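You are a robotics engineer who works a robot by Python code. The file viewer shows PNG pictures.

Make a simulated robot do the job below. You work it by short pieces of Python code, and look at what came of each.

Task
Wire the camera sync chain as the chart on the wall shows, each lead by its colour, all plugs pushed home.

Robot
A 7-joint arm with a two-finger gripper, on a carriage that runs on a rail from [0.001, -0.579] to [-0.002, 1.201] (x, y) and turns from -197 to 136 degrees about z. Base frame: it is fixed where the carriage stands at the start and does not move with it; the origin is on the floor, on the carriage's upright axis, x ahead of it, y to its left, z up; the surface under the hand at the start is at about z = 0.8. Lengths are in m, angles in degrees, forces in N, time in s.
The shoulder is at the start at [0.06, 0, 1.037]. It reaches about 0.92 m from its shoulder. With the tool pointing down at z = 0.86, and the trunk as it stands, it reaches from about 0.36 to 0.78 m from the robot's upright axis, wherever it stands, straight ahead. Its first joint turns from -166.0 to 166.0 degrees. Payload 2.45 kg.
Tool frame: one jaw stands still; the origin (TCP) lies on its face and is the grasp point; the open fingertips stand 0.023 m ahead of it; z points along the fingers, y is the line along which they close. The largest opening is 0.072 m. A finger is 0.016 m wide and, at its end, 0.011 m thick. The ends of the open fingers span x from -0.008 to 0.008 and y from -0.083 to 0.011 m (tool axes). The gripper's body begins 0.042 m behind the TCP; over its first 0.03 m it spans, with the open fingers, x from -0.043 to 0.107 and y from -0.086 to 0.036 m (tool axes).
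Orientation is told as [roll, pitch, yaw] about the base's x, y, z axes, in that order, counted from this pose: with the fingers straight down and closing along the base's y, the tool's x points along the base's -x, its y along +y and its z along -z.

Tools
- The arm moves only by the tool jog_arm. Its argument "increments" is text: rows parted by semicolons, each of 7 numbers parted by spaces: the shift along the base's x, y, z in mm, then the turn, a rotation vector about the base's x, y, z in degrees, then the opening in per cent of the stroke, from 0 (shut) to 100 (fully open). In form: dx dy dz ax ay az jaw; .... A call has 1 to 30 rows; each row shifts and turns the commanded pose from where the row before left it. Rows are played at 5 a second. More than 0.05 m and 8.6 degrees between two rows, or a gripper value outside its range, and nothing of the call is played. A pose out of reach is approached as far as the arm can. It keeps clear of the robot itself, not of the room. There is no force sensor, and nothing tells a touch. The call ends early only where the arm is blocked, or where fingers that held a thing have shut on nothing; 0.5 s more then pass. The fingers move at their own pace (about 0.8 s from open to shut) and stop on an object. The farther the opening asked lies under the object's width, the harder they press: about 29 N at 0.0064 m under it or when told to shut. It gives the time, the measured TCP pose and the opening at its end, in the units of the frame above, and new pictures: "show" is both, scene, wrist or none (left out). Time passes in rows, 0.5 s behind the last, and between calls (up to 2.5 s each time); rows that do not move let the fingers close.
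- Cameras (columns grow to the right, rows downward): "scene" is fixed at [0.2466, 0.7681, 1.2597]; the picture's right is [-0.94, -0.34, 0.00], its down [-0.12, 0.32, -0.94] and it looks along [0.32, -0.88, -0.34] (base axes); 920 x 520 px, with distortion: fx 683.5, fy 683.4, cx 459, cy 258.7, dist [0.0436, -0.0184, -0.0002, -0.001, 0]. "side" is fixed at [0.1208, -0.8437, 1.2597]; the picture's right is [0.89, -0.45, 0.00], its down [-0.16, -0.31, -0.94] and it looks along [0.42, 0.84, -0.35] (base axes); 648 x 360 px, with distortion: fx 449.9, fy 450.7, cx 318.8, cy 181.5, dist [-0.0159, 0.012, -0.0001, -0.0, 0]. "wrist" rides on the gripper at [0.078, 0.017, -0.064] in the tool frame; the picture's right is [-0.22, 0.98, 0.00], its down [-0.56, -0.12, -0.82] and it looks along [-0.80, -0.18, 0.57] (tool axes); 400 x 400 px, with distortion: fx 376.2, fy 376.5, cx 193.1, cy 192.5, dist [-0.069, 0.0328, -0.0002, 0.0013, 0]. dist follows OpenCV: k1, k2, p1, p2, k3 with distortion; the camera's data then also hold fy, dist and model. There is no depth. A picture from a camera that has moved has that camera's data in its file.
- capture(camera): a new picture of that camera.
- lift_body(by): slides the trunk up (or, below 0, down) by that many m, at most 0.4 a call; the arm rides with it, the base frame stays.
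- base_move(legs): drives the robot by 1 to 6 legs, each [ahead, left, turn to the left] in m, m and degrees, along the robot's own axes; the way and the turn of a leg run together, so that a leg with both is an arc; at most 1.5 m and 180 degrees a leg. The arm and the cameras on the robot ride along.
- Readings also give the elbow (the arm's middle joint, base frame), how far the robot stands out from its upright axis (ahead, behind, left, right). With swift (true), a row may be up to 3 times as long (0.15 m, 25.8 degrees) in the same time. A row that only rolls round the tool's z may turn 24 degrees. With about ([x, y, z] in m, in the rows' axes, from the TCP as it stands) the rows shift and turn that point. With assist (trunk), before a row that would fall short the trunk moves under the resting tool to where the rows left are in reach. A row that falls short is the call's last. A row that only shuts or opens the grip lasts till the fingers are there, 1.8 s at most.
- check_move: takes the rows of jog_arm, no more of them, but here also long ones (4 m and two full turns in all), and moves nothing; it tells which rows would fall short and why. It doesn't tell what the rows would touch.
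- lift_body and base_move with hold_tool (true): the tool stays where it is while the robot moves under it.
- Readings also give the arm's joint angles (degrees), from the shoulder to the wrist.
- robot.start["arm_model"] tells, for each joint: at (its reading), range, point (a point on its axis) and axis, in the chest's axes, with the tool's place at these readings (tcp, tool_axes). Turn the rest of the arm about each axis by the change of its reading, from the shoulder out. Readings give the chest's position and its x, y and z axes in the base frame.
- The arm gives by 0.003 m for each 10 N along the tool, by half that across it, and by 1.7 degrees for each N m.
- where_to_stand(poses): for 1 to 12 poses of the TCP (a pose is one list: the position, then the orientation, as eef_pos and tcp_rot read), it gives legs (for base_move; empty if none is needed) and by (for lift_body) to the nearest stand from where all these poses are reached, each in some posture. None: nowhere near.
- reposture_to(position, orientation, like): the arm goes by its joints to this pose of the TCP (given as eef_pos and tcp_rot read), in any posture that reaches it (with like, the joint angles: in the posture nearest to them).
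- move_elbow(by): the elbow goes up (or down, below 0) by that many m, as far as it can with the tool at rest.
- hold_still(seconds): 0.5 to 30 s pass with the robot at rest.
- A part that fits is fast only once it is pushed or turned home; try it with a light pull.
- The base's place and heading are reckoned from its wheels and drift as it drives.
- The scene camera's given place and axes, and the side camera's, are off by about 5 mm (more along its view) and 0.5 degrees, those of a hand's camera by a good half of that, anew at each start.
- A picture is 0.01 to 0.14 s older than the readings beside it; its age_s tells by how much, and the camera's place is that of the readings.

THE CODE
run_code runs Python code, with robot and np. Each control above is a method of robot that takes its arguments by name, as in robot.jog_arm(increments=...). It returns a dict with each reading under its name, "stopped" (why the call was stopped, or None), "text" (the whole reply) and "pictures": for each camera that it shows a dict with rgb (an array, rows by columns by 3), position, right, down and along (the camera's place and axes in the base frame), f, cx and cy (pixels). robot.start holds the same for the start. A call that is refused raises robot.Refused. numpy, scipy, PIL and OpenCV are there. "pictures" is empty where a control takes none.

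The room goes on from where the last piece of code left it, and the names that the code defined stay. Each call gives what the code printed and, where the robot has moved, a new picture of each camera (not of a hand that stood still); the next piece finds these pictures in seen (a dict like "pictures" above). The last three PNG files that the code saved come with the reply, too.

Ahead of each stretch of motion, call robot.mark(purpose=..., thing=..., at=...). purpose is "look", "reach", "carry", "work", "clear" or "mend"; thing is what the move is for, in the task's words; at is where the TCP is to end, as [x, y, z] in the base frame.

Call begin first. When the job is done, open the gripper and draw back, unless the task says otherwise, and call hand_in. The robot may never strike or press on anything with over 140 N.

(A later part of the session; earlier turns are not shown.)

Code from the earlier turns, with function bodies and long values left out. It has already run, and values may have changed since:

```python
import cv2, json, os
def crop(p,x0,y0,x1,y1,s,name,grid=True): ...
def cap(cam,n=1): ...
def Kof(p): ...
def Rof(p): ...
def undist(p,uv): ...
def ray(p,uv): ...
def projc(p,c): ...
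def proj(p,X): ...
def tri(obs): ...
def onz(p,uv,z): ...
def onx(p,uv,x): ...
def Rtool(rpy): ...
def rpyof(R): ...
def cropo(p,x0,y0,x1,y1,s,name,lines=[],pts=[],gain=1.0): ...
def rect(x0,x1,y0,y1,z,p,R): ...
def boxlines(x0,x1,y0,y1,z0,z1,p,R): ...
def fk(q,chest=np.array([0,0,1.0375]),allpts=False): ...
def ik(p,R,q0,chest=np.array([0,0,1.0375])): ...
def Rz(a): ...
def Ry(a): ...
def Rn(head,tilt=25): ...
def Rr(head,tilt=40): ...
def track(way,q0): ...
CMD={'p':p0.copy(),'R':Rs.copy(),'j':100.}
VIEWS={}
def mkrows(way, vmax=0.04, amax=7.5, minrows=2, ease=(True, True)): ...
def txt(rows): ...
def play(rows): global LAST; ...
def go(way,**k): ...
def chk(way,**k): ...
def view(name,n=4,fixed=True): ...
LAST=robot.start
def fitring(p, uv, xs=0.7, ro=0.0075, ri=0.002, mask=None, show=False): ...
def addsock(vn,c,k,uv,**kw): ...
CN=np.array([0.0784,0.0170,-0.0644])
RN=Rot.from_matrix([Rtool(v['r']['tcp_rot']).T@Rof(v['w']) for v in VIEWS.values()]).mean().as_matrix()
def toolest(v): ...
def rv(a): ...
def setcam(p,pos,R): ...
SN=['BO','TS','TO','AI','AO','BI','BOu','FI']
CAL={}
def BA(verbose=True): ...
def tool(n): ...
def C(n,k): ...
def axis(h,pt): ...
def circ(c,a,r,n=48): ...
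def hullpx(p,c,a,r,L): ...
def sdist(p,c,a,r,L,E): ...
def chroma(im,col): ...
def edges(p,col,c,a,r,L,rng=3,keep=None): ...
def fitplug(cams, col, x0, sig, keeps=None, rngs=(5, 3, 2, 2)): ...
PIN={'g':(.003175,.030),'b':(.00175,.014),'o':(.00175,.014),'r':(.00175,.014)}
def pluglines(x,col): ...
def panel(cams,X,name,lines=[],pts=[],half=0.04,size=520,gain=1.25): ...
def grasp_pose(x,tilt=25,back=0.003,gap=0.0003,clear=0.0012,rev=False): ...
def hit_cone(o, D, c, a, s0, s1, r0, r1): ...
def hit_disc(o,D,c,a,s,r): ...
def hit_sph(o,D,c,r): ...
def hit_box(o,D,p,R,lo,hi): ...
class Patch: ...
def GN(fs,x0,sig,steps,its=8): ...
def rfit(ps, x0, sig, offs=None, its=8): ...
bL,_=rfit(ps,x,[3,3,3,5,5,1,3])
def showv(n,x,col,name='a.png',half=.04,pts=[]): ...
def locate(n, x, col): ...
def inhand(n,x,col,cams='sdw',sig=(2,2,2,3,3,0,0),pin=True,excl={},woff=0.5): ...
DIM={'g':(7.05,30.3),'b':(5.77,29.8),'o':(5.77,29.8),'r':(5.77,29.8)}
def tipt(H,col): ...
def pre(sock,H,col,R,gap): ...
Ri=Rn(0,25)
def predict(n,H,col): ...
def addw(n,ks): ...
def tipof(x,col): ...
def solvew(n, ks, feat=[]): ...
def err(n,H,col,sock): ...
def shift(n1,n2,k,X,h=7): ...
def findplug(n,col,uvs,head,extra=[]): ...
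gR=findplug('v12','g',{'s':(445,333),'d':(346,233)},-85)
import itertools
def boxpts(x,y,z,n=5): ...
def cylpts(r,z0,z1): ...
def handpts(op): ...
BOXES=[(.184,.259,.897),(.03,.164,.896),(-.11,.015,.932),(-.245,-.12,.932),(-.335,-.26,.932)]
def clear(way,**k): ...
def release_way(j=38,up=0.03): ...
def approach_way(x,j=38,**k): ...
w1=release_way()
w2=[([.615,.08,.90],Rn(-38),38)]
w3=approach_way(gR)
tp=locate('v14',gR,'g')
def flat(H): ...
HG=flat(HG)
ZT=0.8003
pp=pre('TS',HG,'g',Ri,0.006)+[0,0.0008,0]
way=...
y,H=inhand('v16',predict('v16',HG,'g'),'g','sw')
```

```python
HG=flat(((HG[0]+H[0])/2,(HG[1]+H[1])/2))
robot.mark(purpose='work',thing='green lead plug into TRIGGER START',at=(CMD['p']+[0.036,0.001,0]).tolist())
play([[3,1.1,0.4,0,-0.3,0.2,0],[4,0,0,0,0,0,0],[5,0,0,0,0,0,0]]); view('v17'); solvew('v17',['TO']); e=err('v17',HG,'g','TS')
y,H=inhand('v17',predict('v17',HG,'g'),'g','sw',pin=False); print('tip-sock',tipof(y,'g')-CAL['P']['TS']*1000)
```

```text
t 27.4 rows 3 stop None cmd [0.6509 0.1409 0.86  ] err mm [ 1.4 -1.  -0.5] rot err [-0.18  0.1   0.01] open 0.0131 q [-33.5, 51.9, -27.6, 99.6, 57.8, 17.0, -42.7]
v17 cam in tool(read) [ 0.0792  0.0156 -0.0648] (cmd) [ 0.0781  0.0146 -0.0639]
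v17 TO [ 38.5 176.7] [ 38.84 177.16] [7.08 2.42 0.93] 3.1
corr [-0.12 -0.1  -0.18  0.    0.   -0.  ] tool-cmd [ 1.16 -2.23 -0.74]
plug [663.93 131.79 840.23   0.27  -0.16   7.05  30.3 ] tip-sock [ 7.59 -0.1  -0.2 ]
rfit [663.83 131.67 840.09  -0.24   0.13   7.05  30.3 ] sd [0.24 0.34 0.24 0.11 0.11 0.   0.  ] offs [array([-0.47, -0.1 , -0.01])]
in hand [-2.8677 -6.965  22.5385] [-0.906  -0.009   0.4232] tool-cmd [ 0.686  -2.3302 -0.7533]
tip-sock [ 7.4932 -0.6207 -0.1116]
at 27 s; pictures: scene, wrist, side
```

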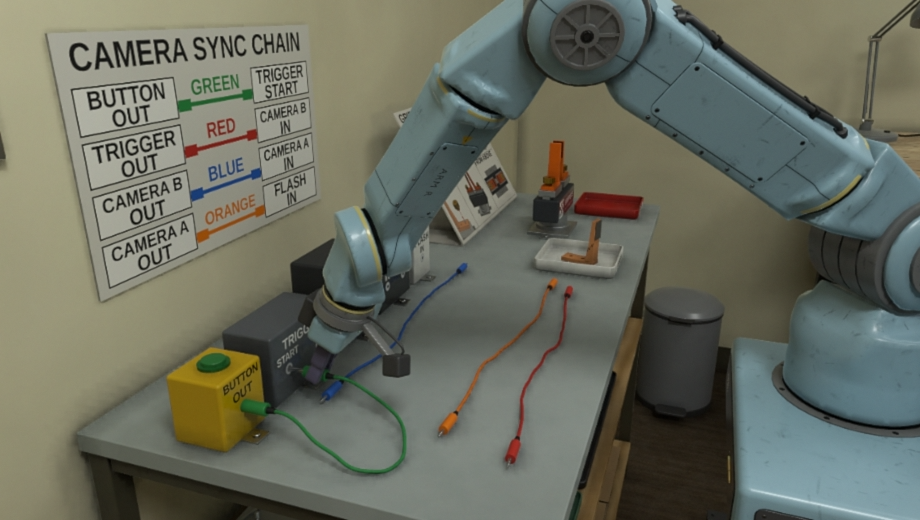

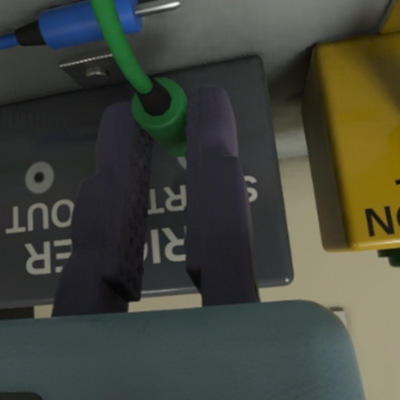

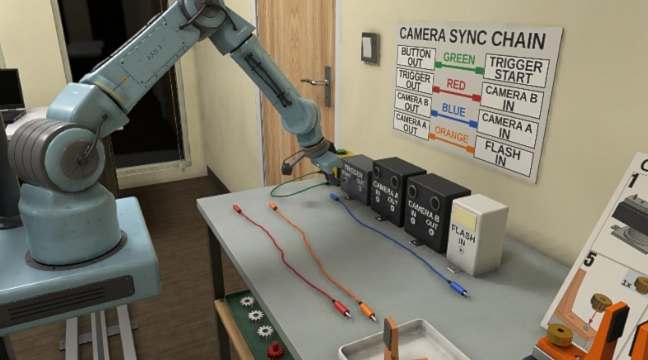

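```python
play([[6,0,0,0,0,0,0],[7,0,0,0,0,0,0],[7,0,0,0,0,0,0],[5,0,0,0,0,0,0],[3.2,0,0,0,0,0,0]]); view('v18'); e=err('v18',HG,'g','TS')
y,H=inhand('v18',predict('v18',HG,'g'),'g','sw',pin=False); print('tip-sock',tipof(y,'g')-CAL['P']['TS']*1000)
def seat(n,sock,col,cams='s',fing=True,name=None):
    # gap of the plug's shoulder to the socket, by the fixed cameras
    X=CAL['P'][sock]*1000; x=np.r_[X-[DIM[col][1]/2,0,0],0,0,DIM[col]]
    for k in cams:
        fg=tool(n)+(VIEWS[n]['r']['opening'],) if fing else None
        y,_=rfit([Patch(C(n,k),x,col,fing=fg,lum=.1,pin=False)],x,[5,0.2,0.3,0,1,0,0]); print(sock,k,'gap mm',round(x[0]-y[0],2))
    if name: panel([C(n,k) for k in 'sd'],x[:3]/1000,name,half=.035,size=600,gain=1.6)
seat('v9','BO','g'); seat('v11','BO','g'); seat('v18','BO','g',fing=False); seat('v18','TS','g',name='a.png')
```

```text
t 28.6 rows 5 stop None cmd [0.6791 0.1409 0.86  ] err mm [-4.7 -1.9 -0.1] rot err [-0.   0.5 -0. ] open 0.0131 q [-34.3, 55.2, -31.5, 93.8, 53.3, 23.0, -39.3]
v18 cam in tool(read) [ 0.0775  0.0166 -0.0644] (cmd) [ 0.0812  0.0147 -0.067 ]
plug [686.89 131.35 840.37   0.12  -0.62   7.05  30.3 ] tip-sock [30.56 -0.65 -0.42]
rfit [686.78 131.44 840.28  -0.53  -0.69   7.05  30.3 ] sd [0.28 0.33 0.24 0.11 0.1  0.   0.  ] offs [array([-0.21,  0.05, -0.05])]
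in hand [-2.6645 -6.9185 22.3269] [-0.9033 -0.0113  0.4289] tool-cmd [-4.113  -2.5814 -0.5649]
tip-sock [30.4441 -1.0754 -0.5603]
rfit [684.86 221.91 840.59   0.     0.45   7.05  30.3 ] sd [0.18 0.17 0.19 0.   0.56 0.   0.  ] offs []
BO s gap mm 1.14
rfit [686.09 221.94 840.49   0.     0.44   7.05  30.3 ] sd [0.21 0.18 0.18 0.   0.57 0.   0.  ] offs []
BO s gap mm -0.09
rfit [685.72 221.86 840.54   0.     0.13   7.05  30.3 ] sd [0.16 0.17 0.14 0.   0.26 0.   0.  ] offs []
BO s gap mm 0.28
rfit [686.26 132.06 840.61   0.     0.31   7.05  30.3 ] sd [0.22 0.18 0.18 0.   0.57 0.   0.  ] offs []
TS s gap mm 0.07
at 29 s; pictures: scene, wrist, side, a.png
```

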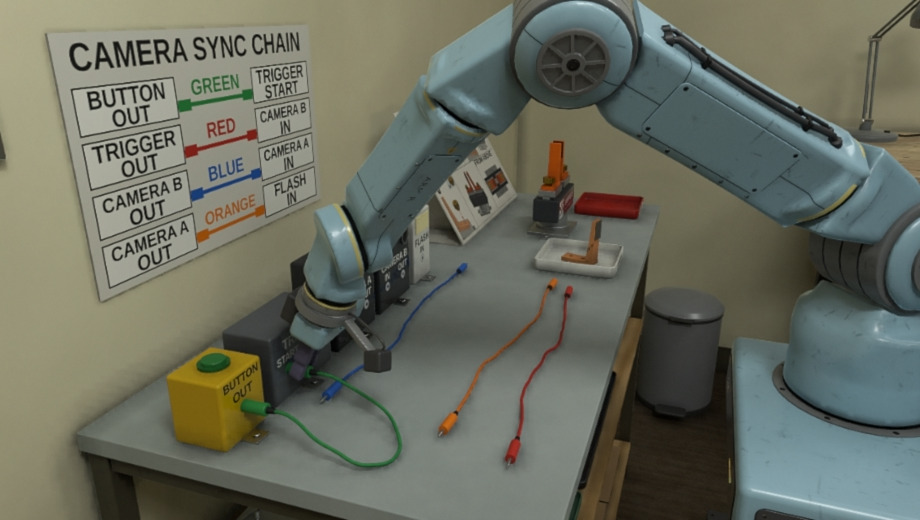

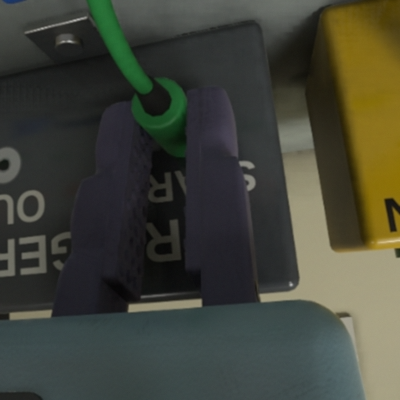

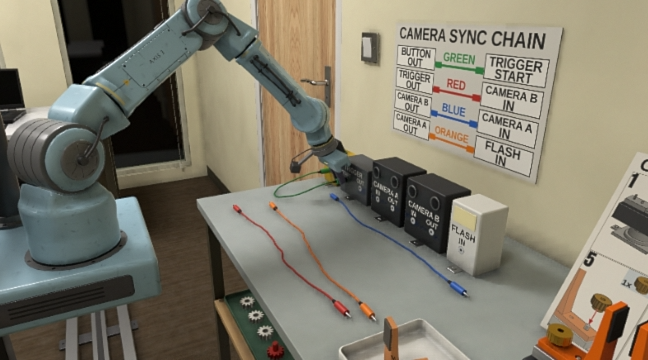

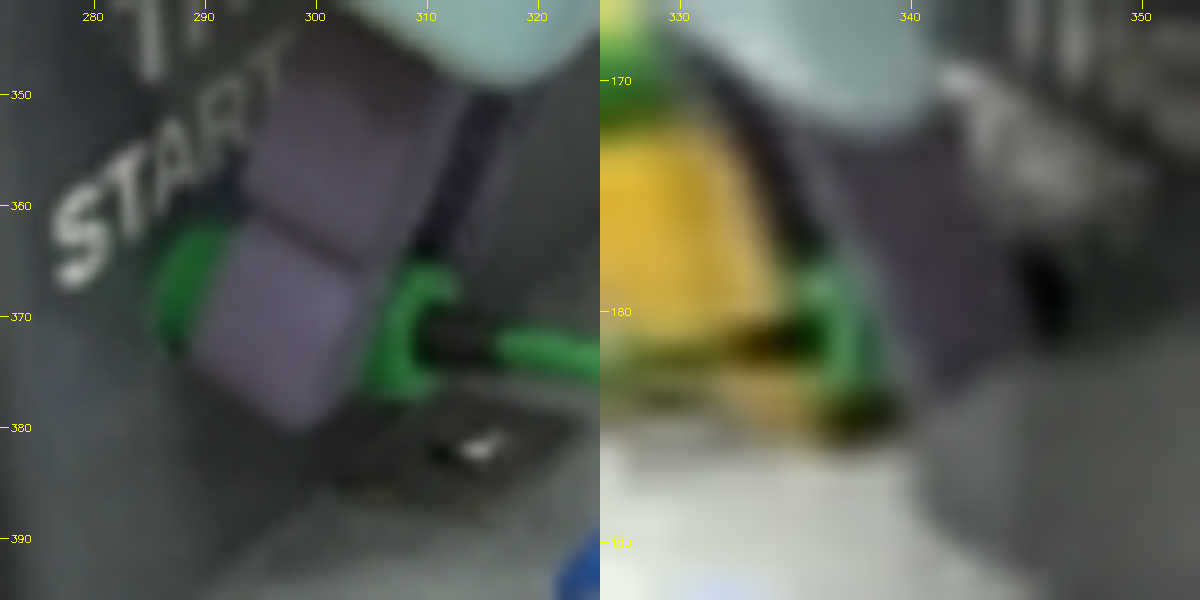

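```python
robot.mark(purpose='work',thing='light pull on green plug in TRIGGER START',at=(CMD['p']-[0.0063,0,0]).tolist())
play([[-3.5,0,0,0,0,0,0],[-2.8,0,0,0,0,0,0]]); view('v19')
print(shift('v18','v19','s',CAL['P']['TS']-[0.036,0,0]))
x=bL.copy(); ex=np.zeros((400,400),bool); ex[chroma(VIEWS['v16']['w']['rgbf'],'g')-np.maximum(chroma(VIEWS['v16']['w']['rgbf'],'b'),0)>12]=True; ex=cv2.dilate(ex.astype(np.uint8),np.ones((7,7)))>0
ps=[Patch(C(*k),x,'b',lum=.2) for k in[('v0','s'),('v1','w'),('v2','w')]]+[Patch(C('v16','w'),x,'b',lum=.2,excl=ex)]
bL,_=rfit(ps,x,[3,3,3,5,5,1,3])
cropo(C('v16','w'),20,0,210,90,6,'a.png',pluglines(bL,'b'))
for hd in(90,84,78):
    for tl in(30,35,40,45):
        x=bL.copy(); x[3]=hd; p,R=grasp_pose(x,tilt=tl,rev=True,gap=0.003)
        print(hd,tl,{nm:round(1000*min(np.linalg.norm(np.maximum(np.maximum([.701,b[0],.8]-(p+Q@R.T),(p+Q@R.T)-[.78,b[1],b[2]]),0),axis=1).min() for b in BOXES)) for nm,Q in handpts(.026).items()})
crop(VIEWS['v19']['s'],260,150,440,390,4,'b.png');crop(VIEWS['v14']['d'],240,60,400,250,5,'c.png')
```

```text
t 29.3 rows 2 stop None cmd [0.6728 0.1409 0.86  ] err mm [ 1.4 -2.  -0.3] rot err [-0.09 -0.    0.06] open 0.0131 q [-33.9, 54.6, -30.5, 94.5, 54.3, 21.3, -40.1]
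v19 cam in tool(read) [ 0.0776  0.0173 -0.0633] (cmd) [ 0.0766  0.0152 -0.0624]
(0.36, array([-0.27, -0.  ]))
rfit [655.27 111.52 806.34  89.27   0.09   5.77  29.85] sd [0.03 0.01 0.02 0.11 0.09 0.01 0.03] offs []
90 30 {'fix': 25, 'mov': 63, 'body': 3, 'block': 17, 'flange': 0, 'wrist': 0, 'cam': 18}
90 35 {'fix': 25, 'mov': 63, 'body': 3, 'block': 17, 'flange': 0, 'wrist': 0, 'cam': 21}
90 40 {'fix': 25, 'mov': 63, 'body': 3, 'block': 17, 'flange': 0, 'wrist': 0, 'cam': 23}
90 45 {'fix': 25, 'mov': 63, 'body': 3, 'block': 17, 'flange': 0, 'wrist': 0, 'cam': 25}
84 30 {'fix': 25, 'mov': 62, 'body': 5, 'block': 23, 'flange': 6, 'wrist': 1, 'cam': 18}
84 35 {'fix': 25, 'mov': 62, 'body': 5, 'block': 23, 'flange': 7, 'wrist': 2, 'cam': 21}
84 40 {'fix': 25, 'mov': 63, 'body': 6, 'block': 24, 'flange': 7, 'wrist': 0, 'cam': 23}
84 45 {'fix': 25, 'mov': 63, 'body': 7, 'block': 24, 'flange': 8, 'wrist': 0, 'cam': 25}
78 30 {'fix': 24, 'mov': 62, 'body': 7, 'block': 29, 'flange': 11, 'wrist': 10, 'cam': 18}
78 35 {'fix': 25, 'mov': 62, 'body': 8, 'block': 30, 'flange': 13, 'wrist': 7, 'cam': 21}
78 40 {'fix': 25, 'mov': 62, 'body': 9, 'block': 31, 'flange': 14, 'wrist': 8, 'cam': 23}
78 45 {'fix': 25, 'mov': 62, 'body': 11, 'block': 32, 'flange': 16, 'wrist': 10, 'cam': 25}
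at 29 s; pictures: scene, wrist, side, a.png, b.png, c.png
```

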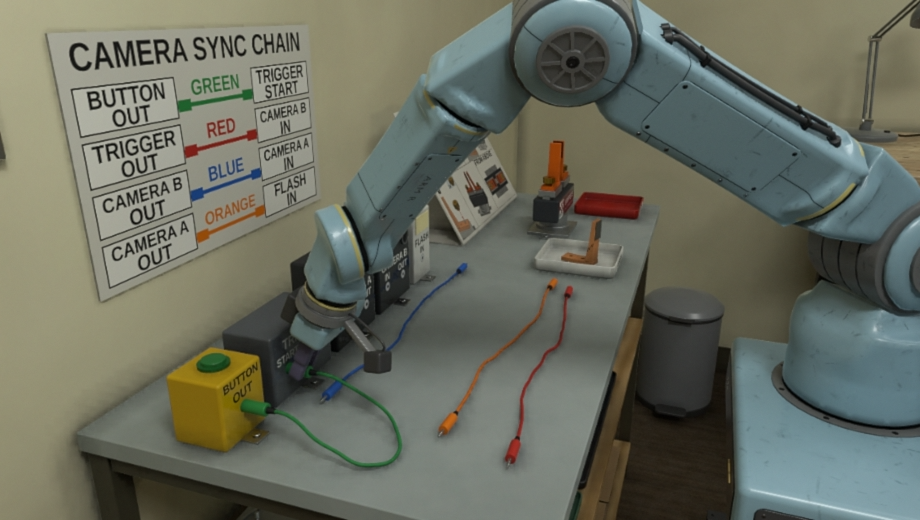

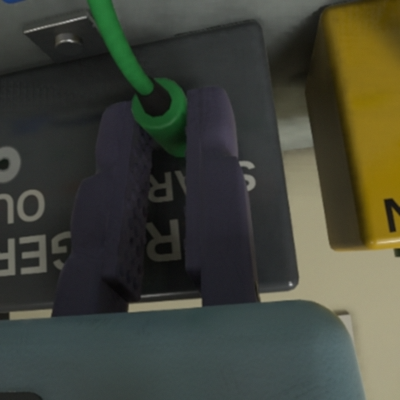

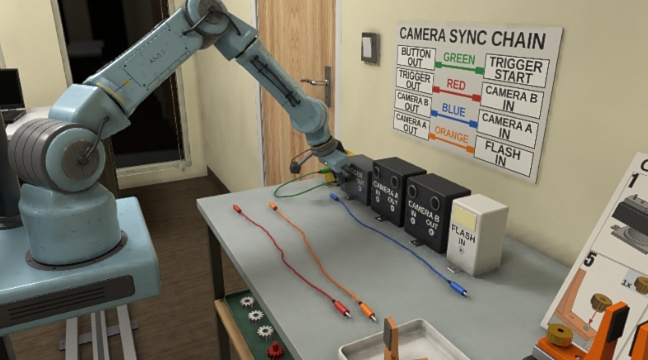

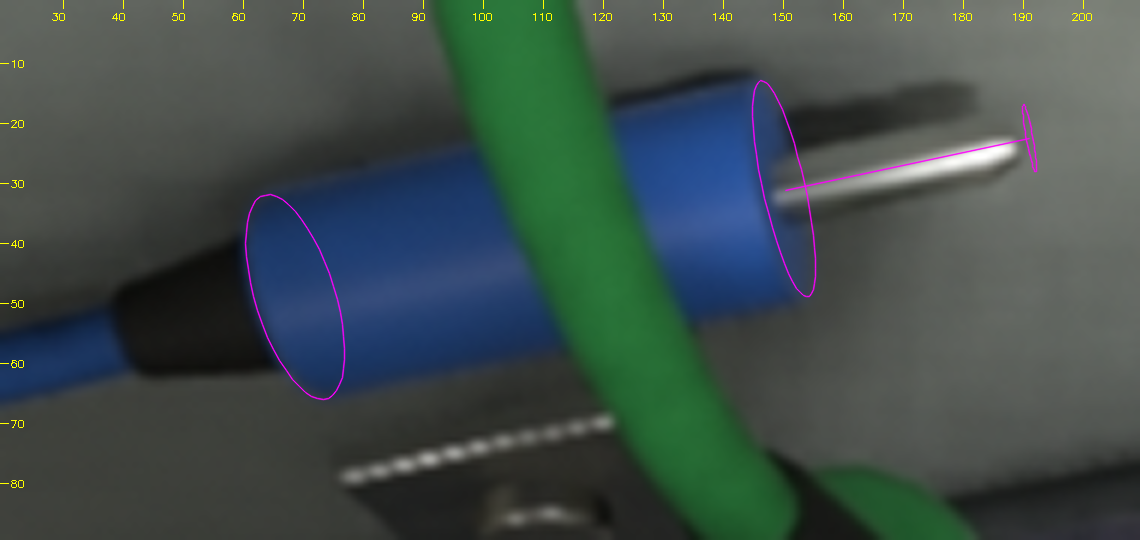

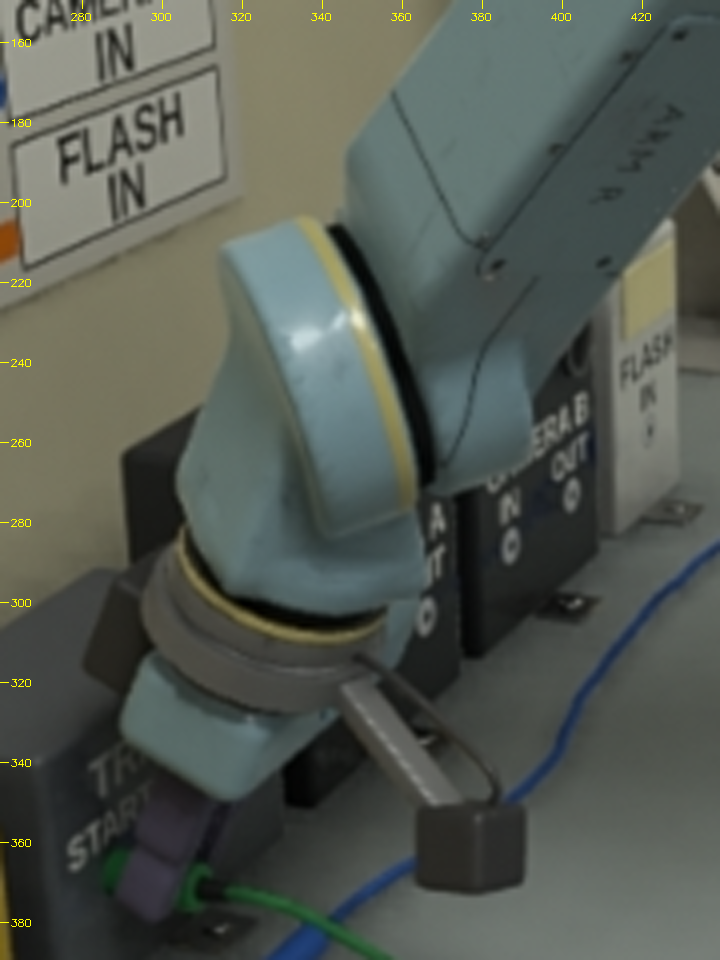

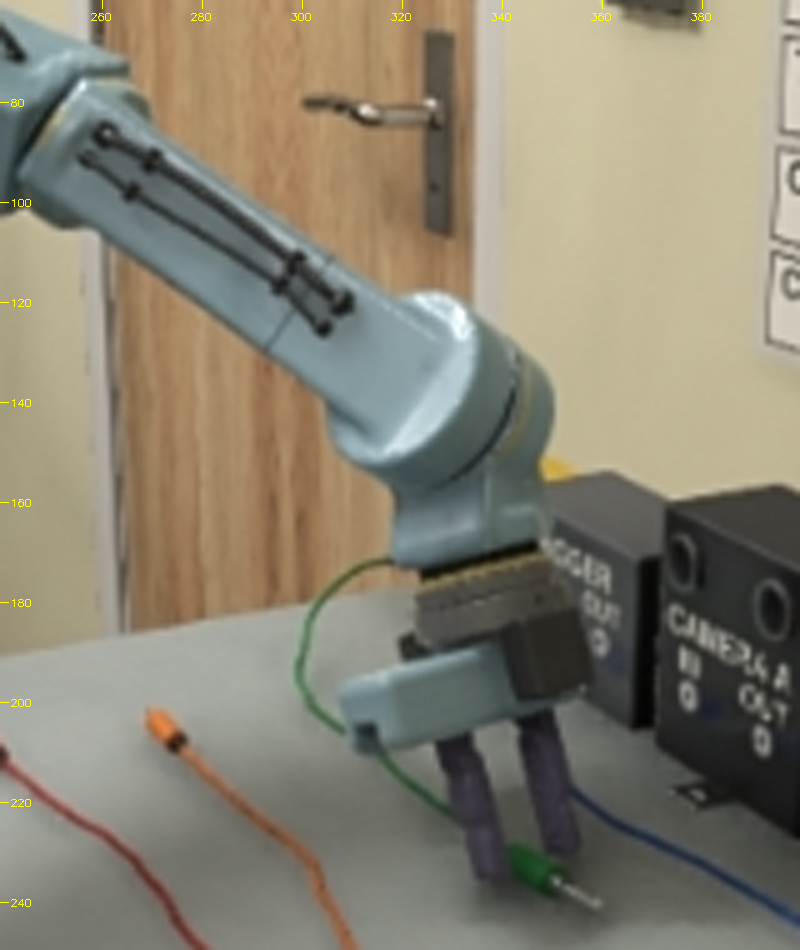

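```python
for c in 'bor': PIN[c]=(.00175,.0137); DIM[c]=(5.77,29.85)
ZT=0.8005
xb=bL.copy(); xb[3]=77; GK=dict(tilt=37,rev=True,back=0.001,clear=0.001)
w1=release_way(); w2=[([.627,.088,.888],Rr(82,30),38)]; w3=approach_way(xb,**GK)
clear(w1+w2+w3); chk(w1+w2+w3)
robot.mark(purpose='clear',thing='green plug in TRIGGER START',at=(CMD['p']+[-0.016,0.003,0.03]).tolist())
play([[0,0,0,0,0,0,38]])
go(w1,ease=(True,False))
robot.mark(purpose='reach',thing='blue lead, left plug',at=grasp_pose(xb,**GK)[0].tolist())
go(w2+w3[:1],ease=(False,True)); view('v20')
showv('v20',bL,'b')
```

```text
clearance box,table mm {'fix': (11, 4.0), 'mov': (11, 4.0), 'body': (7, 46.3), 'block': (28, 39.6), 'flange': (13, 65.1), 'wrist': (8, 93.3), 'cam': (25, 71.7)}
22 every row is in reach
t 30.1 rows 1 stop None cmd [0.6728 0.1409 0.86  ] err mm [ 0.3 -2.5 -0.4] rot err [-0.09 -0.1   0.06] open 0.0275 q [-33.9, 54.4, -30.2, 94.9, 54.6, 20.9, -40.3]
t 31.4 rows 4 stop None cmd [0.6563 0.1439 0.89  ] err mm [ 0.2 -0.7 -0.7] rot err [-0.09 -0.    0.16] open 0.0275 q [-36.7, 50.3, -32.5, 98.5, 52.2, 22.1, -38.7]
t 35.2 rows 17 stop None cmd [0.66   0.0829 0.8527] err mm [ 1.2 -2.2 -1.4] rot err [ 0.19 -0.04  0.1 ] open 0.0275 q [-20.2, 62.5, -38.4, 88.5, 61.3, 81.8, 21.7]
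v20 cam in tool(read) [ 0.0782  0.0182 -0.0649] (cmd) [ 0.0757  0.0198 -0.0652]
at 35 s; pictures: scene, wrist, side, a.png
```

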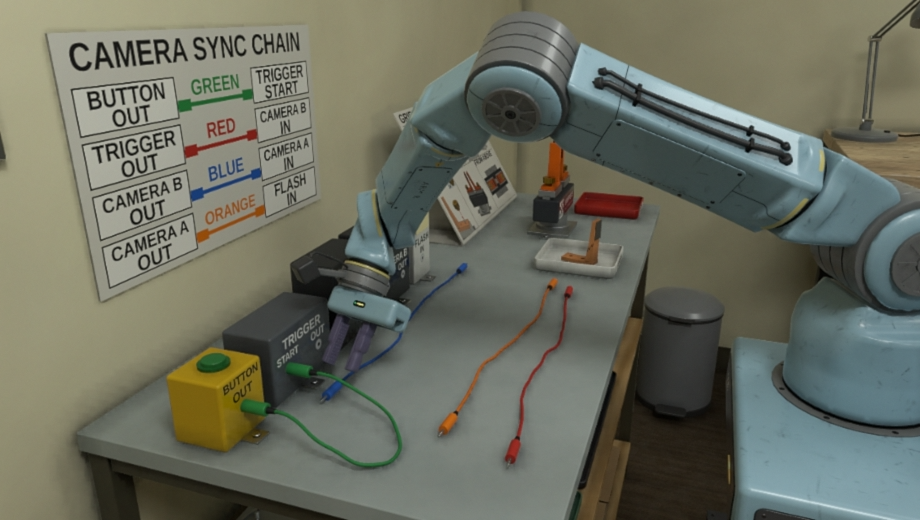

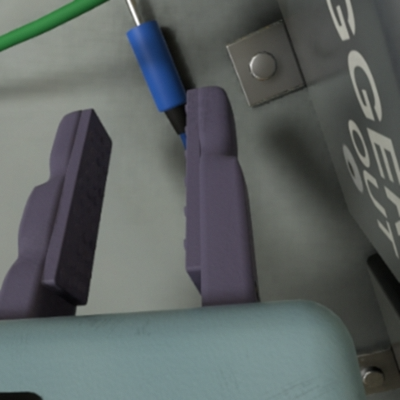

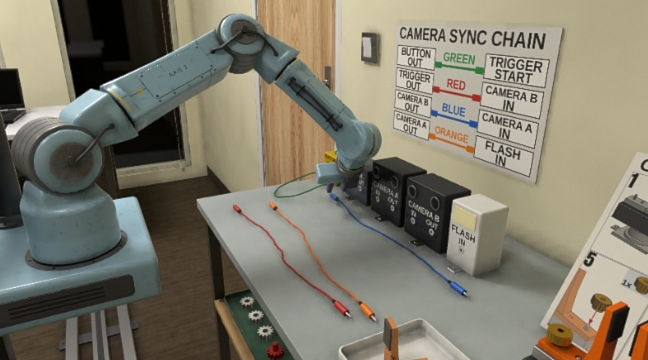

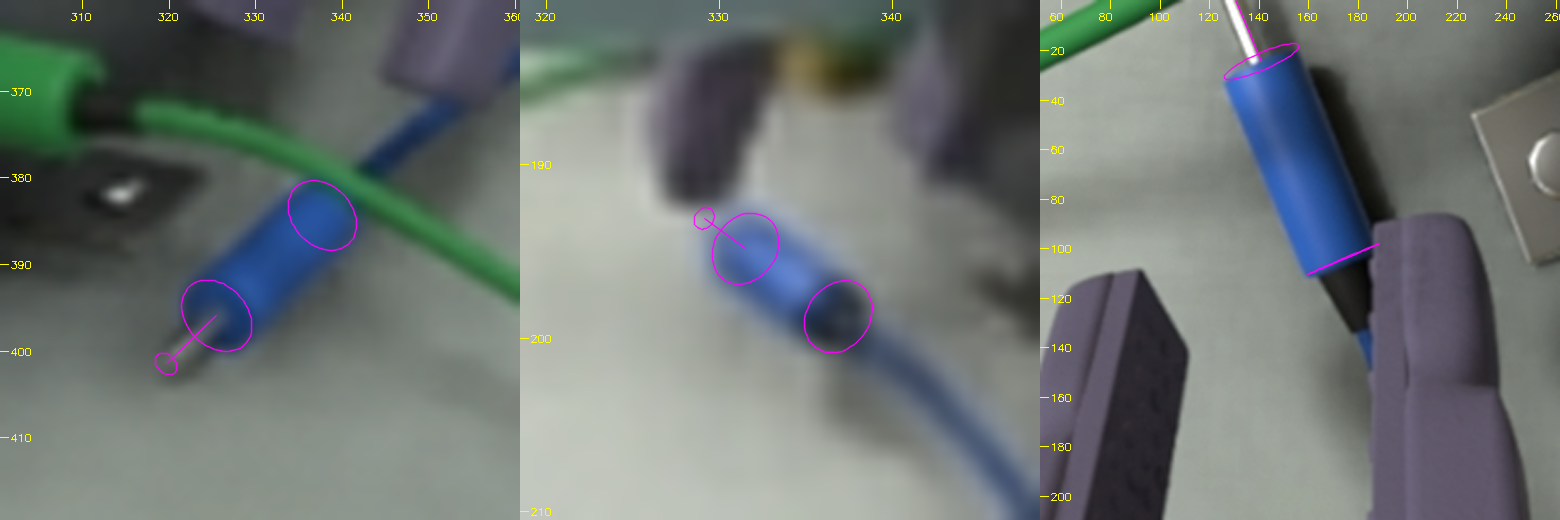

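```python
tp=locate('v20',bL,'b'); dev=tp-CMD['p']
pg,Rg=grasp_pose(xb,**GK)
go([(pg+Rg[:,1]*0.003+[0,0,0.002]-dev,Rg,34)],vmax=0.015); view('v21')
tp=locate('v21',bL,'b'); print('to go',(pg-tp)*1000)
showv('v21',bL,'b')
```

```text
rfit [654.69 110.78 805.87  89.27   0.09   5.77  29.85] sd [0.02 0.01 0.08 0.   0.   0.   0.  ] offs []
tool [0.662  0.0807 0.8518] minus cmd [ 1.9702 -2.1668 -0.9301]
t 36.6 rows 5 stop None cmd [0.6588 0.0972 0.8276] err mm [ 2.3 -1.3 -1.1] rot err [ 0.08 -0.1  -0.06] open 0.0246 q [-21.2, 64.7, -37.3, 88.3, 64.6, 79.6, 21.5]
v21 cam in tool(read) [ 0.0797  0.0162 -0.0651] (cmd) [ 0.0783  0.0186 -0.0648]
rfit [654.84 111.29 805.75  89.27   0.09   5.77  29.85] sd [0.02 0.01 0.07 0.   0.   0.   0.  ] offs []
tool [0.6611 0.096  0.8278] minus cmd [ 2.2659 -1.1696  0.1892]
to go [-3.2188 -0.3224 -3.1193]
at 37 s; pictures: scene, wrist, side, a.png
```

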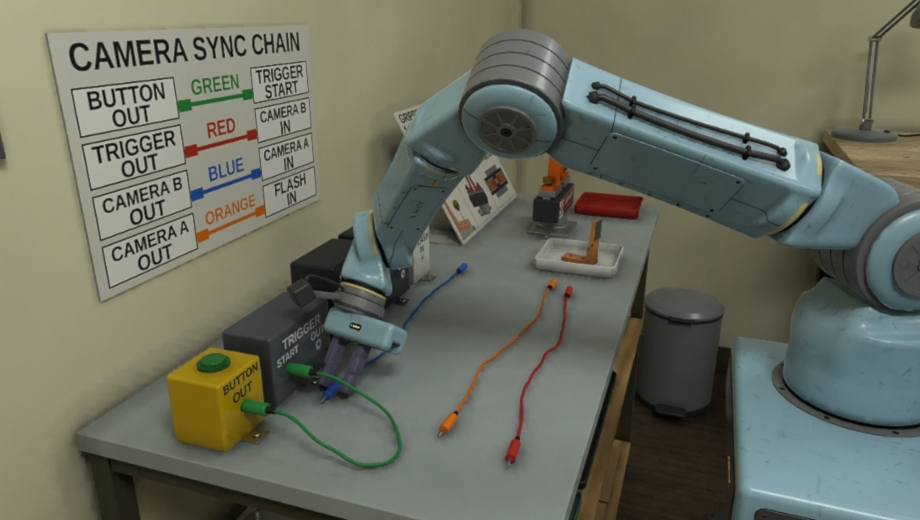

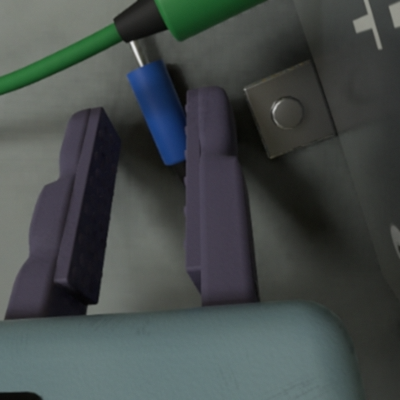

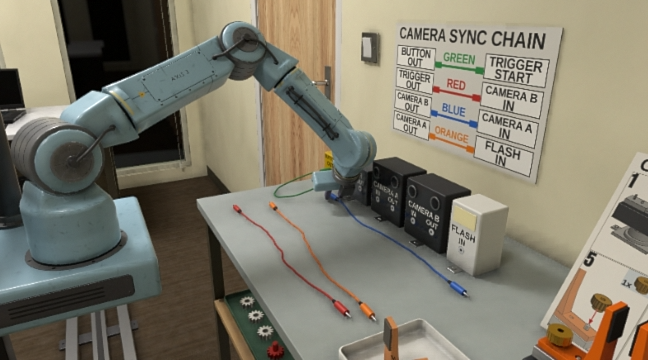

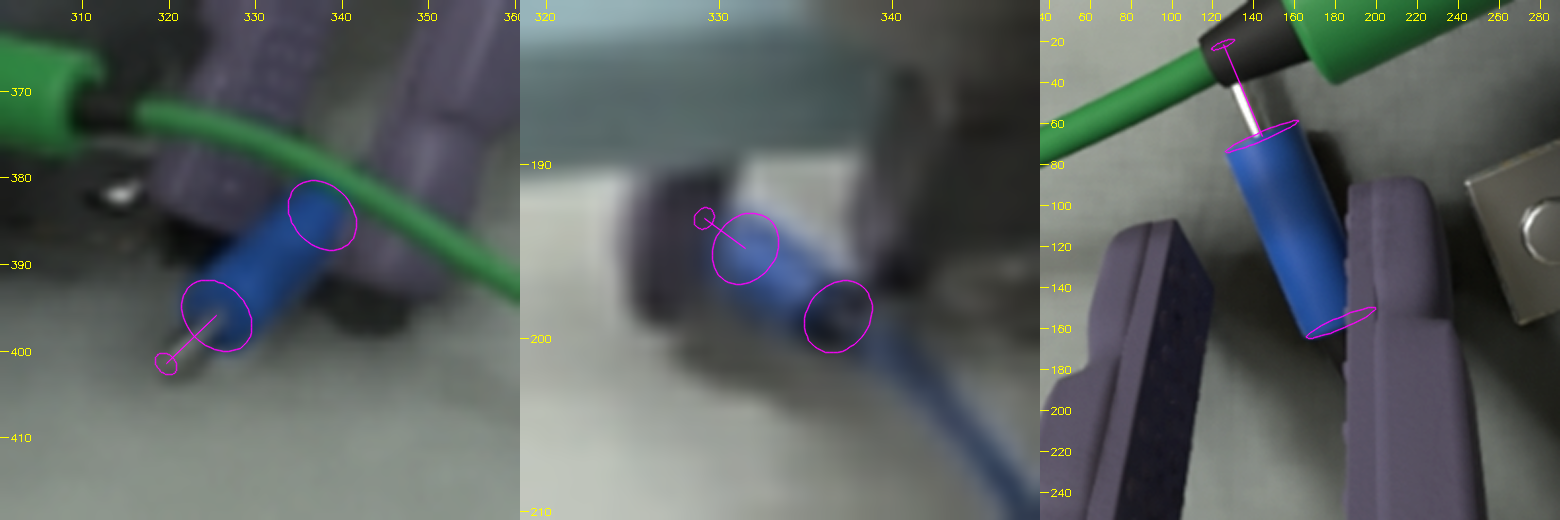

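```python
play([[-1.4,1.0,-1.8,0,0,0,30],[-1.3,0.8,-1.0,0,0,0,24],[0,0,0,0,0,0,0]]); view('v22')
def exg(n,k,col,grow=3):
    im=VIEWS[n][k]['rgbf']; r,g,b=im[...,0],im[...,1],im[...,2]
    M={'g':(g-np.maximum(r,b)>14),'b':(b-r>30)&(b>g),'o':(r-g>25)&(g-b>18),'r':(r-g>25)&(g-b<=18)}
    m=np.any([M[c] for c in col],0); return cv2.dilate(m.astype(np.uint8),np.ones((grow,grow)))>0
y,HB=inhand('v22',xb,'b','sw',excl={'s':exg('v22','s','g')})
showv('v22',y,'b')
```

```text
t 37.5 rows 3 stop None cmd [0.6561 0.099  0.8248] err mm [ 1.9 -1.3 -0. ] rot err [-0.02 -0.08  0.14] open 0.0102 q [-21.4, 64.6, -37.1, 89.0, 65.0, 79.3, 21.0]
v22 cam in tool(read) [ 0.0775  0.0176 -0.0662] (cmd) [ 0.0768  0.0195 -0.0667]
rfit [657.82 111.81 805.22  87.18   6.09   5.77  29.85] sd [0.23 0.36 0.25 0.12 0.34 0.   0.  ] offs [array([ 0.66,  1.11, -0.07])]
in hand [-1.3366 -3.8132 24.1292] [ 0.845  -0.1735  0.5058] tool-cmd [ 2.4137 -1.1793  0.4609]
at 38 s; pictures: scene, wrist, side, a.png
```

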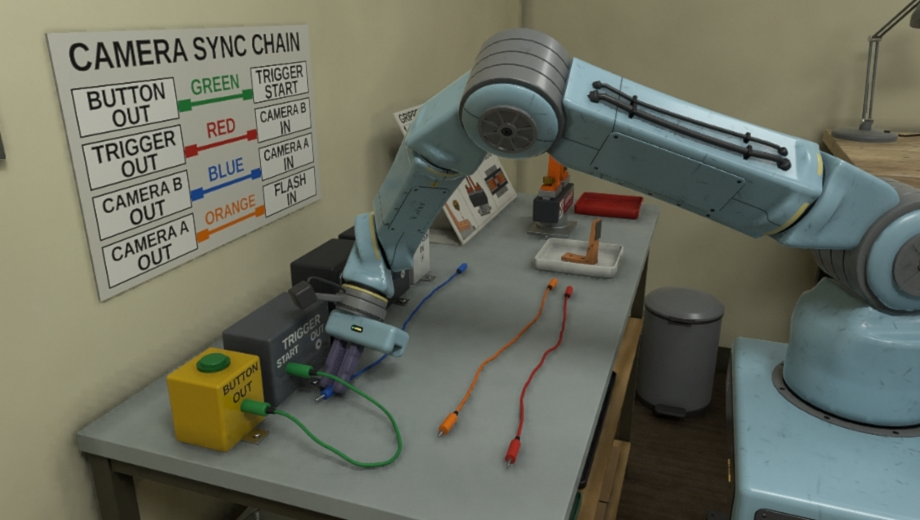

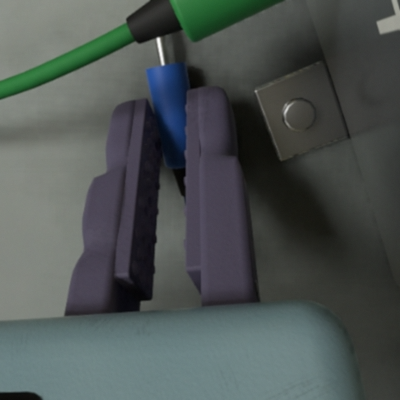

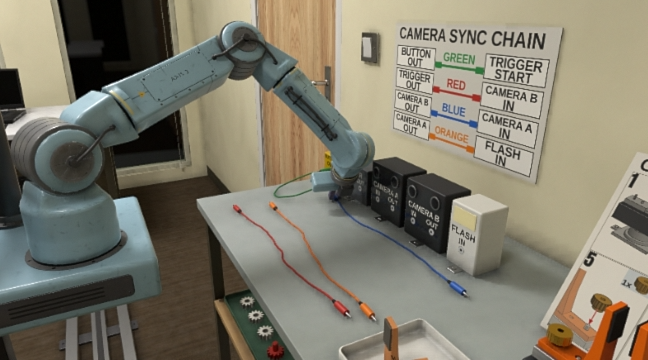

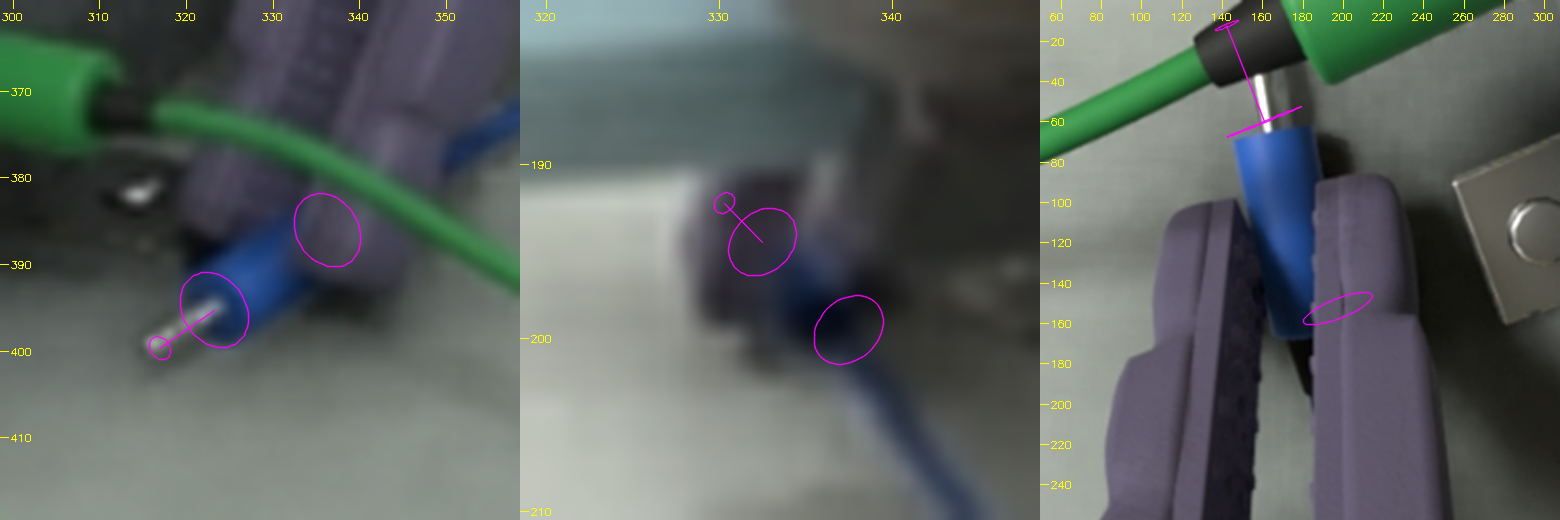

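```python
def chroma(im,col):
    r,g,b=im[...,0],im[...,1],im[...,2]
    return {'g':g-r,'b':0.7*(b+g-2*r),'o':r-b,'r':r-0.5*(g+b)}[col]
_init=Patch.__init__ if not hasattr(Patch,'_i0') else Patch._i0
Patch._i0=_init
def newinit(s,p,x,col,fing=None,**k):
    Patch._i0(s,p,x,col,fing=fing,**k); s.far=np.full(len(s.D),np.inf)
    if fing is not None:
        tp,tR,op=fing; near=(tR.T@(s.o-tp))[1]>-op/2
        s.far=hit_box(s.o,s.D,tp,tR,(-.0072,-op-.012,-.04),(.0072,-op-.0007,.023)) if near else hit_box(s.o,s.D,tp,tR,(-.0072,.0003,-.04),(.0072,.012,.023))
def newres(s,x,off=np.zeros(3),rew=False):
    lab,nu,t=s.cast(x,off); lab[s.far<t]=6
    bl=lambda a:s.dn(cv2.GaussianBlur(a.astype(np.float32).reshape(s.sh[0]*s.ss,-1),(0,0),s.blur*s.ss))[s.m]
    bg=bl(lab<0); B=[bg,bg*s.bg[0],bg*s.bg[1]]+[bl((lab==0)*nu**k) for k in range(3)]+[bl(lab==k) for k in(1,2,3,5,6)]+[bl((lab==4)*nu**k) for k in range(2)]
    B+=[B[3]*s.bg[0],B[3]*s.bg[1]]
    B=np.array(B).T; Bw=B*s.w[:,None]; cf=np.linalg.solve(Bw.T@Bw+np.diag([1e-3]*(B.shape[1]-2)+[.05,.05]),Bw.T@(s.I*s.w[:,None])); e=B@cf-s.I
    if rew: s.w=1/np.sqrt(1+(e*e).sum(1)/8**2)
    return (e*s.w[:,None]).ravel()/(12 if s.ss==2 else 8)
Patch.__init__=newinit; Patch.res=newres
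x=np.array([656.3,111.2,806.3,77,0,5.77,29.85])
y,HB=inhand('v22',x,'b','sw',excl={'s':exg('v22','s','g')},sig=(1,1,.5,1,1,0,0))
showv('v22',y,'b',half=.03)
```

```text
rfit [656.27 110.97 806.29  79.7    1.52   5.77  29.85] sd [0.21 0.31 0.21 0.2  0.45 0.   0.  ] offs [array([ 0.27,  0.81, -0.28])]
in hand [-1.1915 -4.8209 22.6294] [ 0.8126 -0.0449  0.5811] tool-cmd [ 2.0207 -1.4773  0.248 ]
at 38 s; pictures: a.png
```

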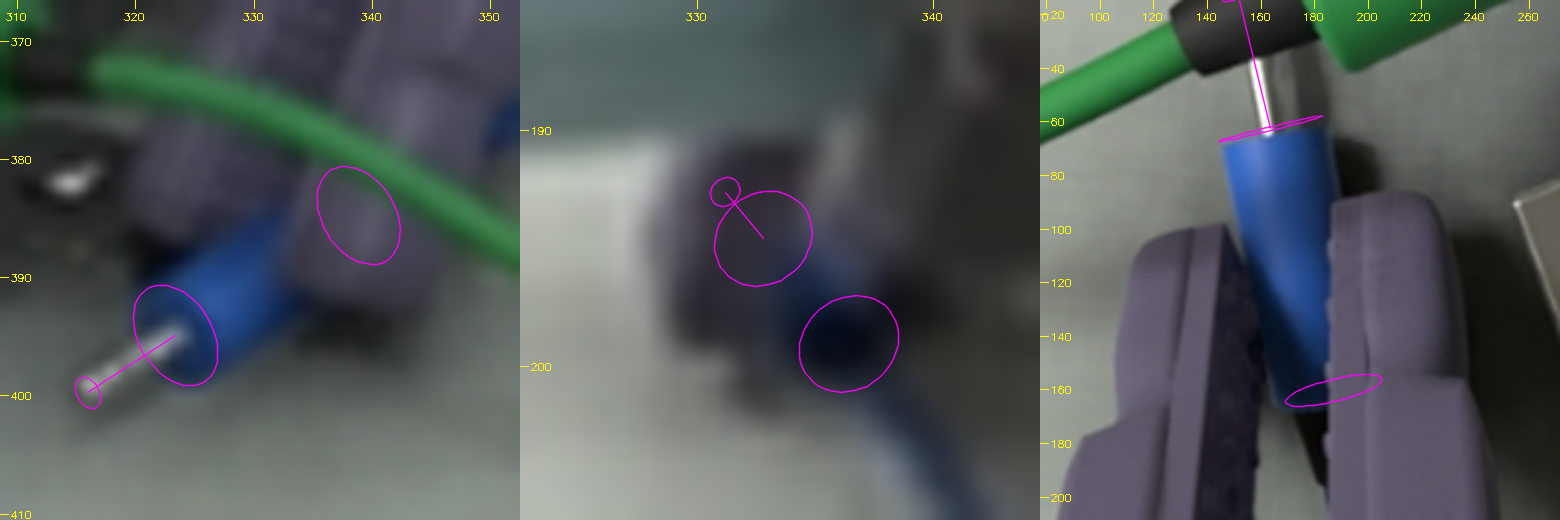

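```python
def newinit2(s,p,x,col,fing=None,**k):
    newinit(s,p,x,col,fing=fing,**k)
    if s.ss==2:
        x0,y0,x1,y1=s.box; I=p['rgbf'][y0:y1,x0:x1][s.m]; s.I=np.c_[70*np.tanh(1.3*chroma(I,col)/(I.max(1)+8)),I.mean(1)*0.08]
Patch.__init__=newinit2
y,HB=inhand('v22',x,'b','sw',excl={'s':exg('v22','s','g')},sig=(1,1,.5,1,1,0,0)); HB=flat(HB)
Rb=Rr(0,37); pp=pre('AI',HB,'b',Rb,0.008); print(pp)
way=[(CMD['p']+[-0.007,-0.014,0.016],Rr(72,37),0,0.018),([.635,.025,.866],Rr(35,37),0),(pp+[-0.014,0.002,0.002],Rr(1,37),0),(pp+[-0.008,0,0],Rb,0,0.008),(pp,Rb,0,0.008)]
clear(way); chk(way); clear(way+[(pp+[0.024,0,0],Rb,0)])
robot.mark(purpose='carry',thing='blue lead plug to CAMERA A IN',at=pp.tolist())
go(way); view('v23'); e=err('v23',HB,'b','AI')
showv('v23',predict('v23',HB,'b'),'b',half=.05,pts=[CAL['P'][k] for k in SN[2:5]])
```

```text
rfit [656.04 110.9  806.32  77.54   0.6    5.77  29.85] sd [0.2  0.31 0.21 0.15 0.43 0.   0.  ] offs [array([ 0.37,  0.57, -0.29])]
in hand [-1.0979 -5.1838 22.6501] [ 0.8039 -0.0074  0.5947] tool-cmd [ 2.1264 -1.7163  0.2416]
[ 0.6524 -0.0227  0.8588]
clearance box,table mm {'fix': (28, 5.1), 'mov': (28, 5.1), 'body': (15, 47.4), 'block': (38, 40.8), 'flange': (21, 66.2), 'wrist': (17, 94.4), 'cam': (25, 121.3)}
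15 every row is in reach
clearance box,table mm {'fix': (4, 5.0), 'mov': (4, 5.0), 'body': (15, 47.3), 'block': (38, 40.6), 'flange': (21, 66.1), 'wrist': (17, 94.3), 'cam': (20, 121.2)}
t 40.9 rows 15 stop None cmd [ 0.6524 -0.0227  0.8588] err mm [ 0.9 -3.   0.9] rot err [ 0.16 -0.   -0.08] open 0.0102 q [-34.1, 63.4, -55.2, 110.1, 109.0, 50.0, 70.1]
v23 cam in tool(read) [ 0.0783  0.0169 -0.065 ] (cmd) [ 0.0795  0.0202 -0.0651]
plug [666.22 -20.28 841.38  -0.05   0.52   5.77  29.85] tip-sock [-6.9  -2.8   1.29]
at 41 s; pictures: scene, wrist, side, a.png
```

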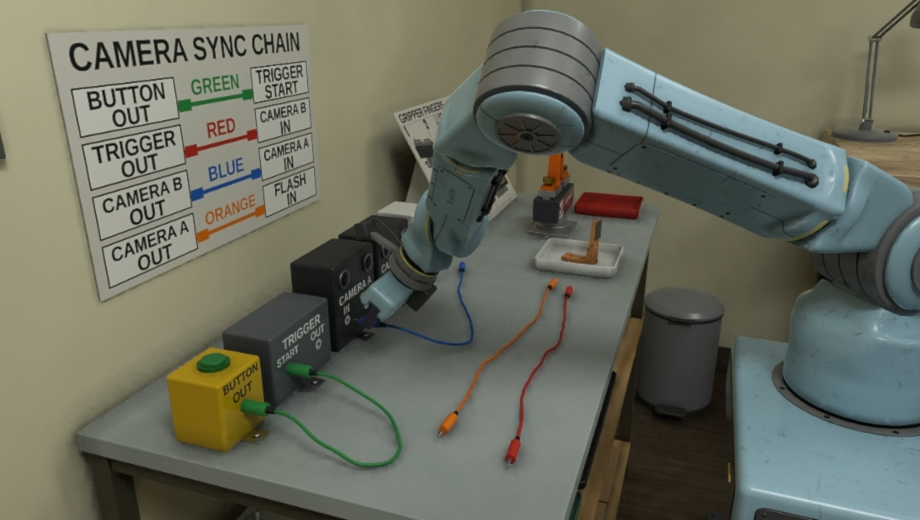

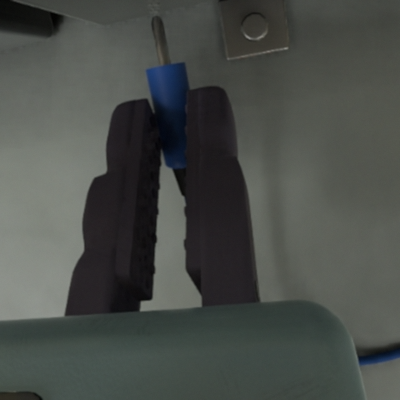

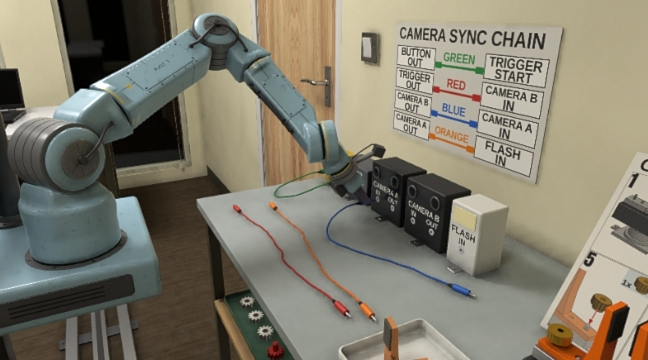

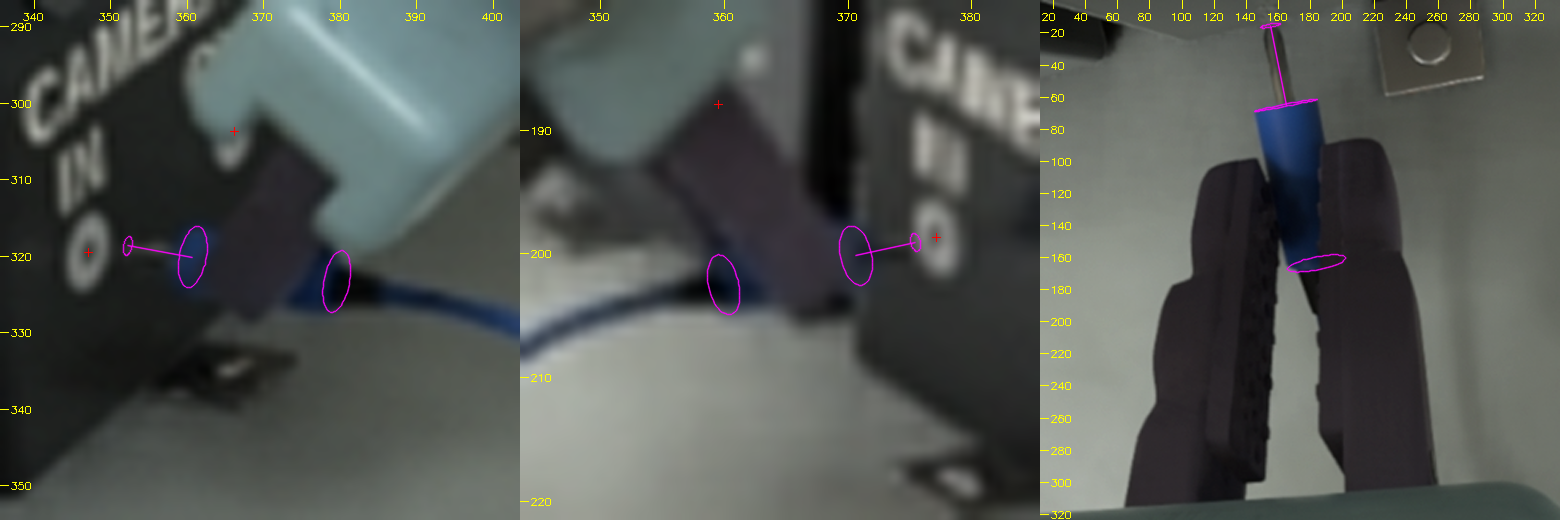

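```python
view('v23',12)
def ringl(k): return [circ(CAL['P'][k],np.array([1.,0,0]),r) for r in(.0071,.0024)]
y,H=inhand('v23',predict('v23',HB,'b'),'b','sdw',sig=(1,1,1,1,1,0,0)); print('tip-sock',tipof(y,'b')-CAL['P']['AI']*1000)
cropo(C('v23','w'),90,0,230,80,9,'a.png',ringl('AI')+pluglines(y,'b')[:3],[],2)
cropo(C('v23','w'),90,0,230,80,9,'b.png',[],[],2)
panel([C('v23',k) for k in 'sd'],y[:3]/1000+[0.01,0,0],'c.png',pluglines(y,'b')[:3],half=.04,size=700,gain=2.5)
```

```text
v23 cam in tool(read) [ 0.0783  0.0169 -0.065 ] (cmd) [ 0.0795  0.0202 -0.0651]
rfit [666.52 -19.95 841.05   0.31   0.97   5.77  29.85] sd [0.21 0.28 0.21 0.15 0.45 0.   0.  ] offs [array([ 0.35,  0.33, -0.19])]
in hand [-1.2195 -5.1863 22.7359] [ 0.8086 -0.0064  0.5883] tool-cmd [ 1.4394 -2.4685  1.0807]
tip-sock [-6.6008 -2.2894  1.182 ]
at 41 s; pictures: a.png, b.png, c.png
```

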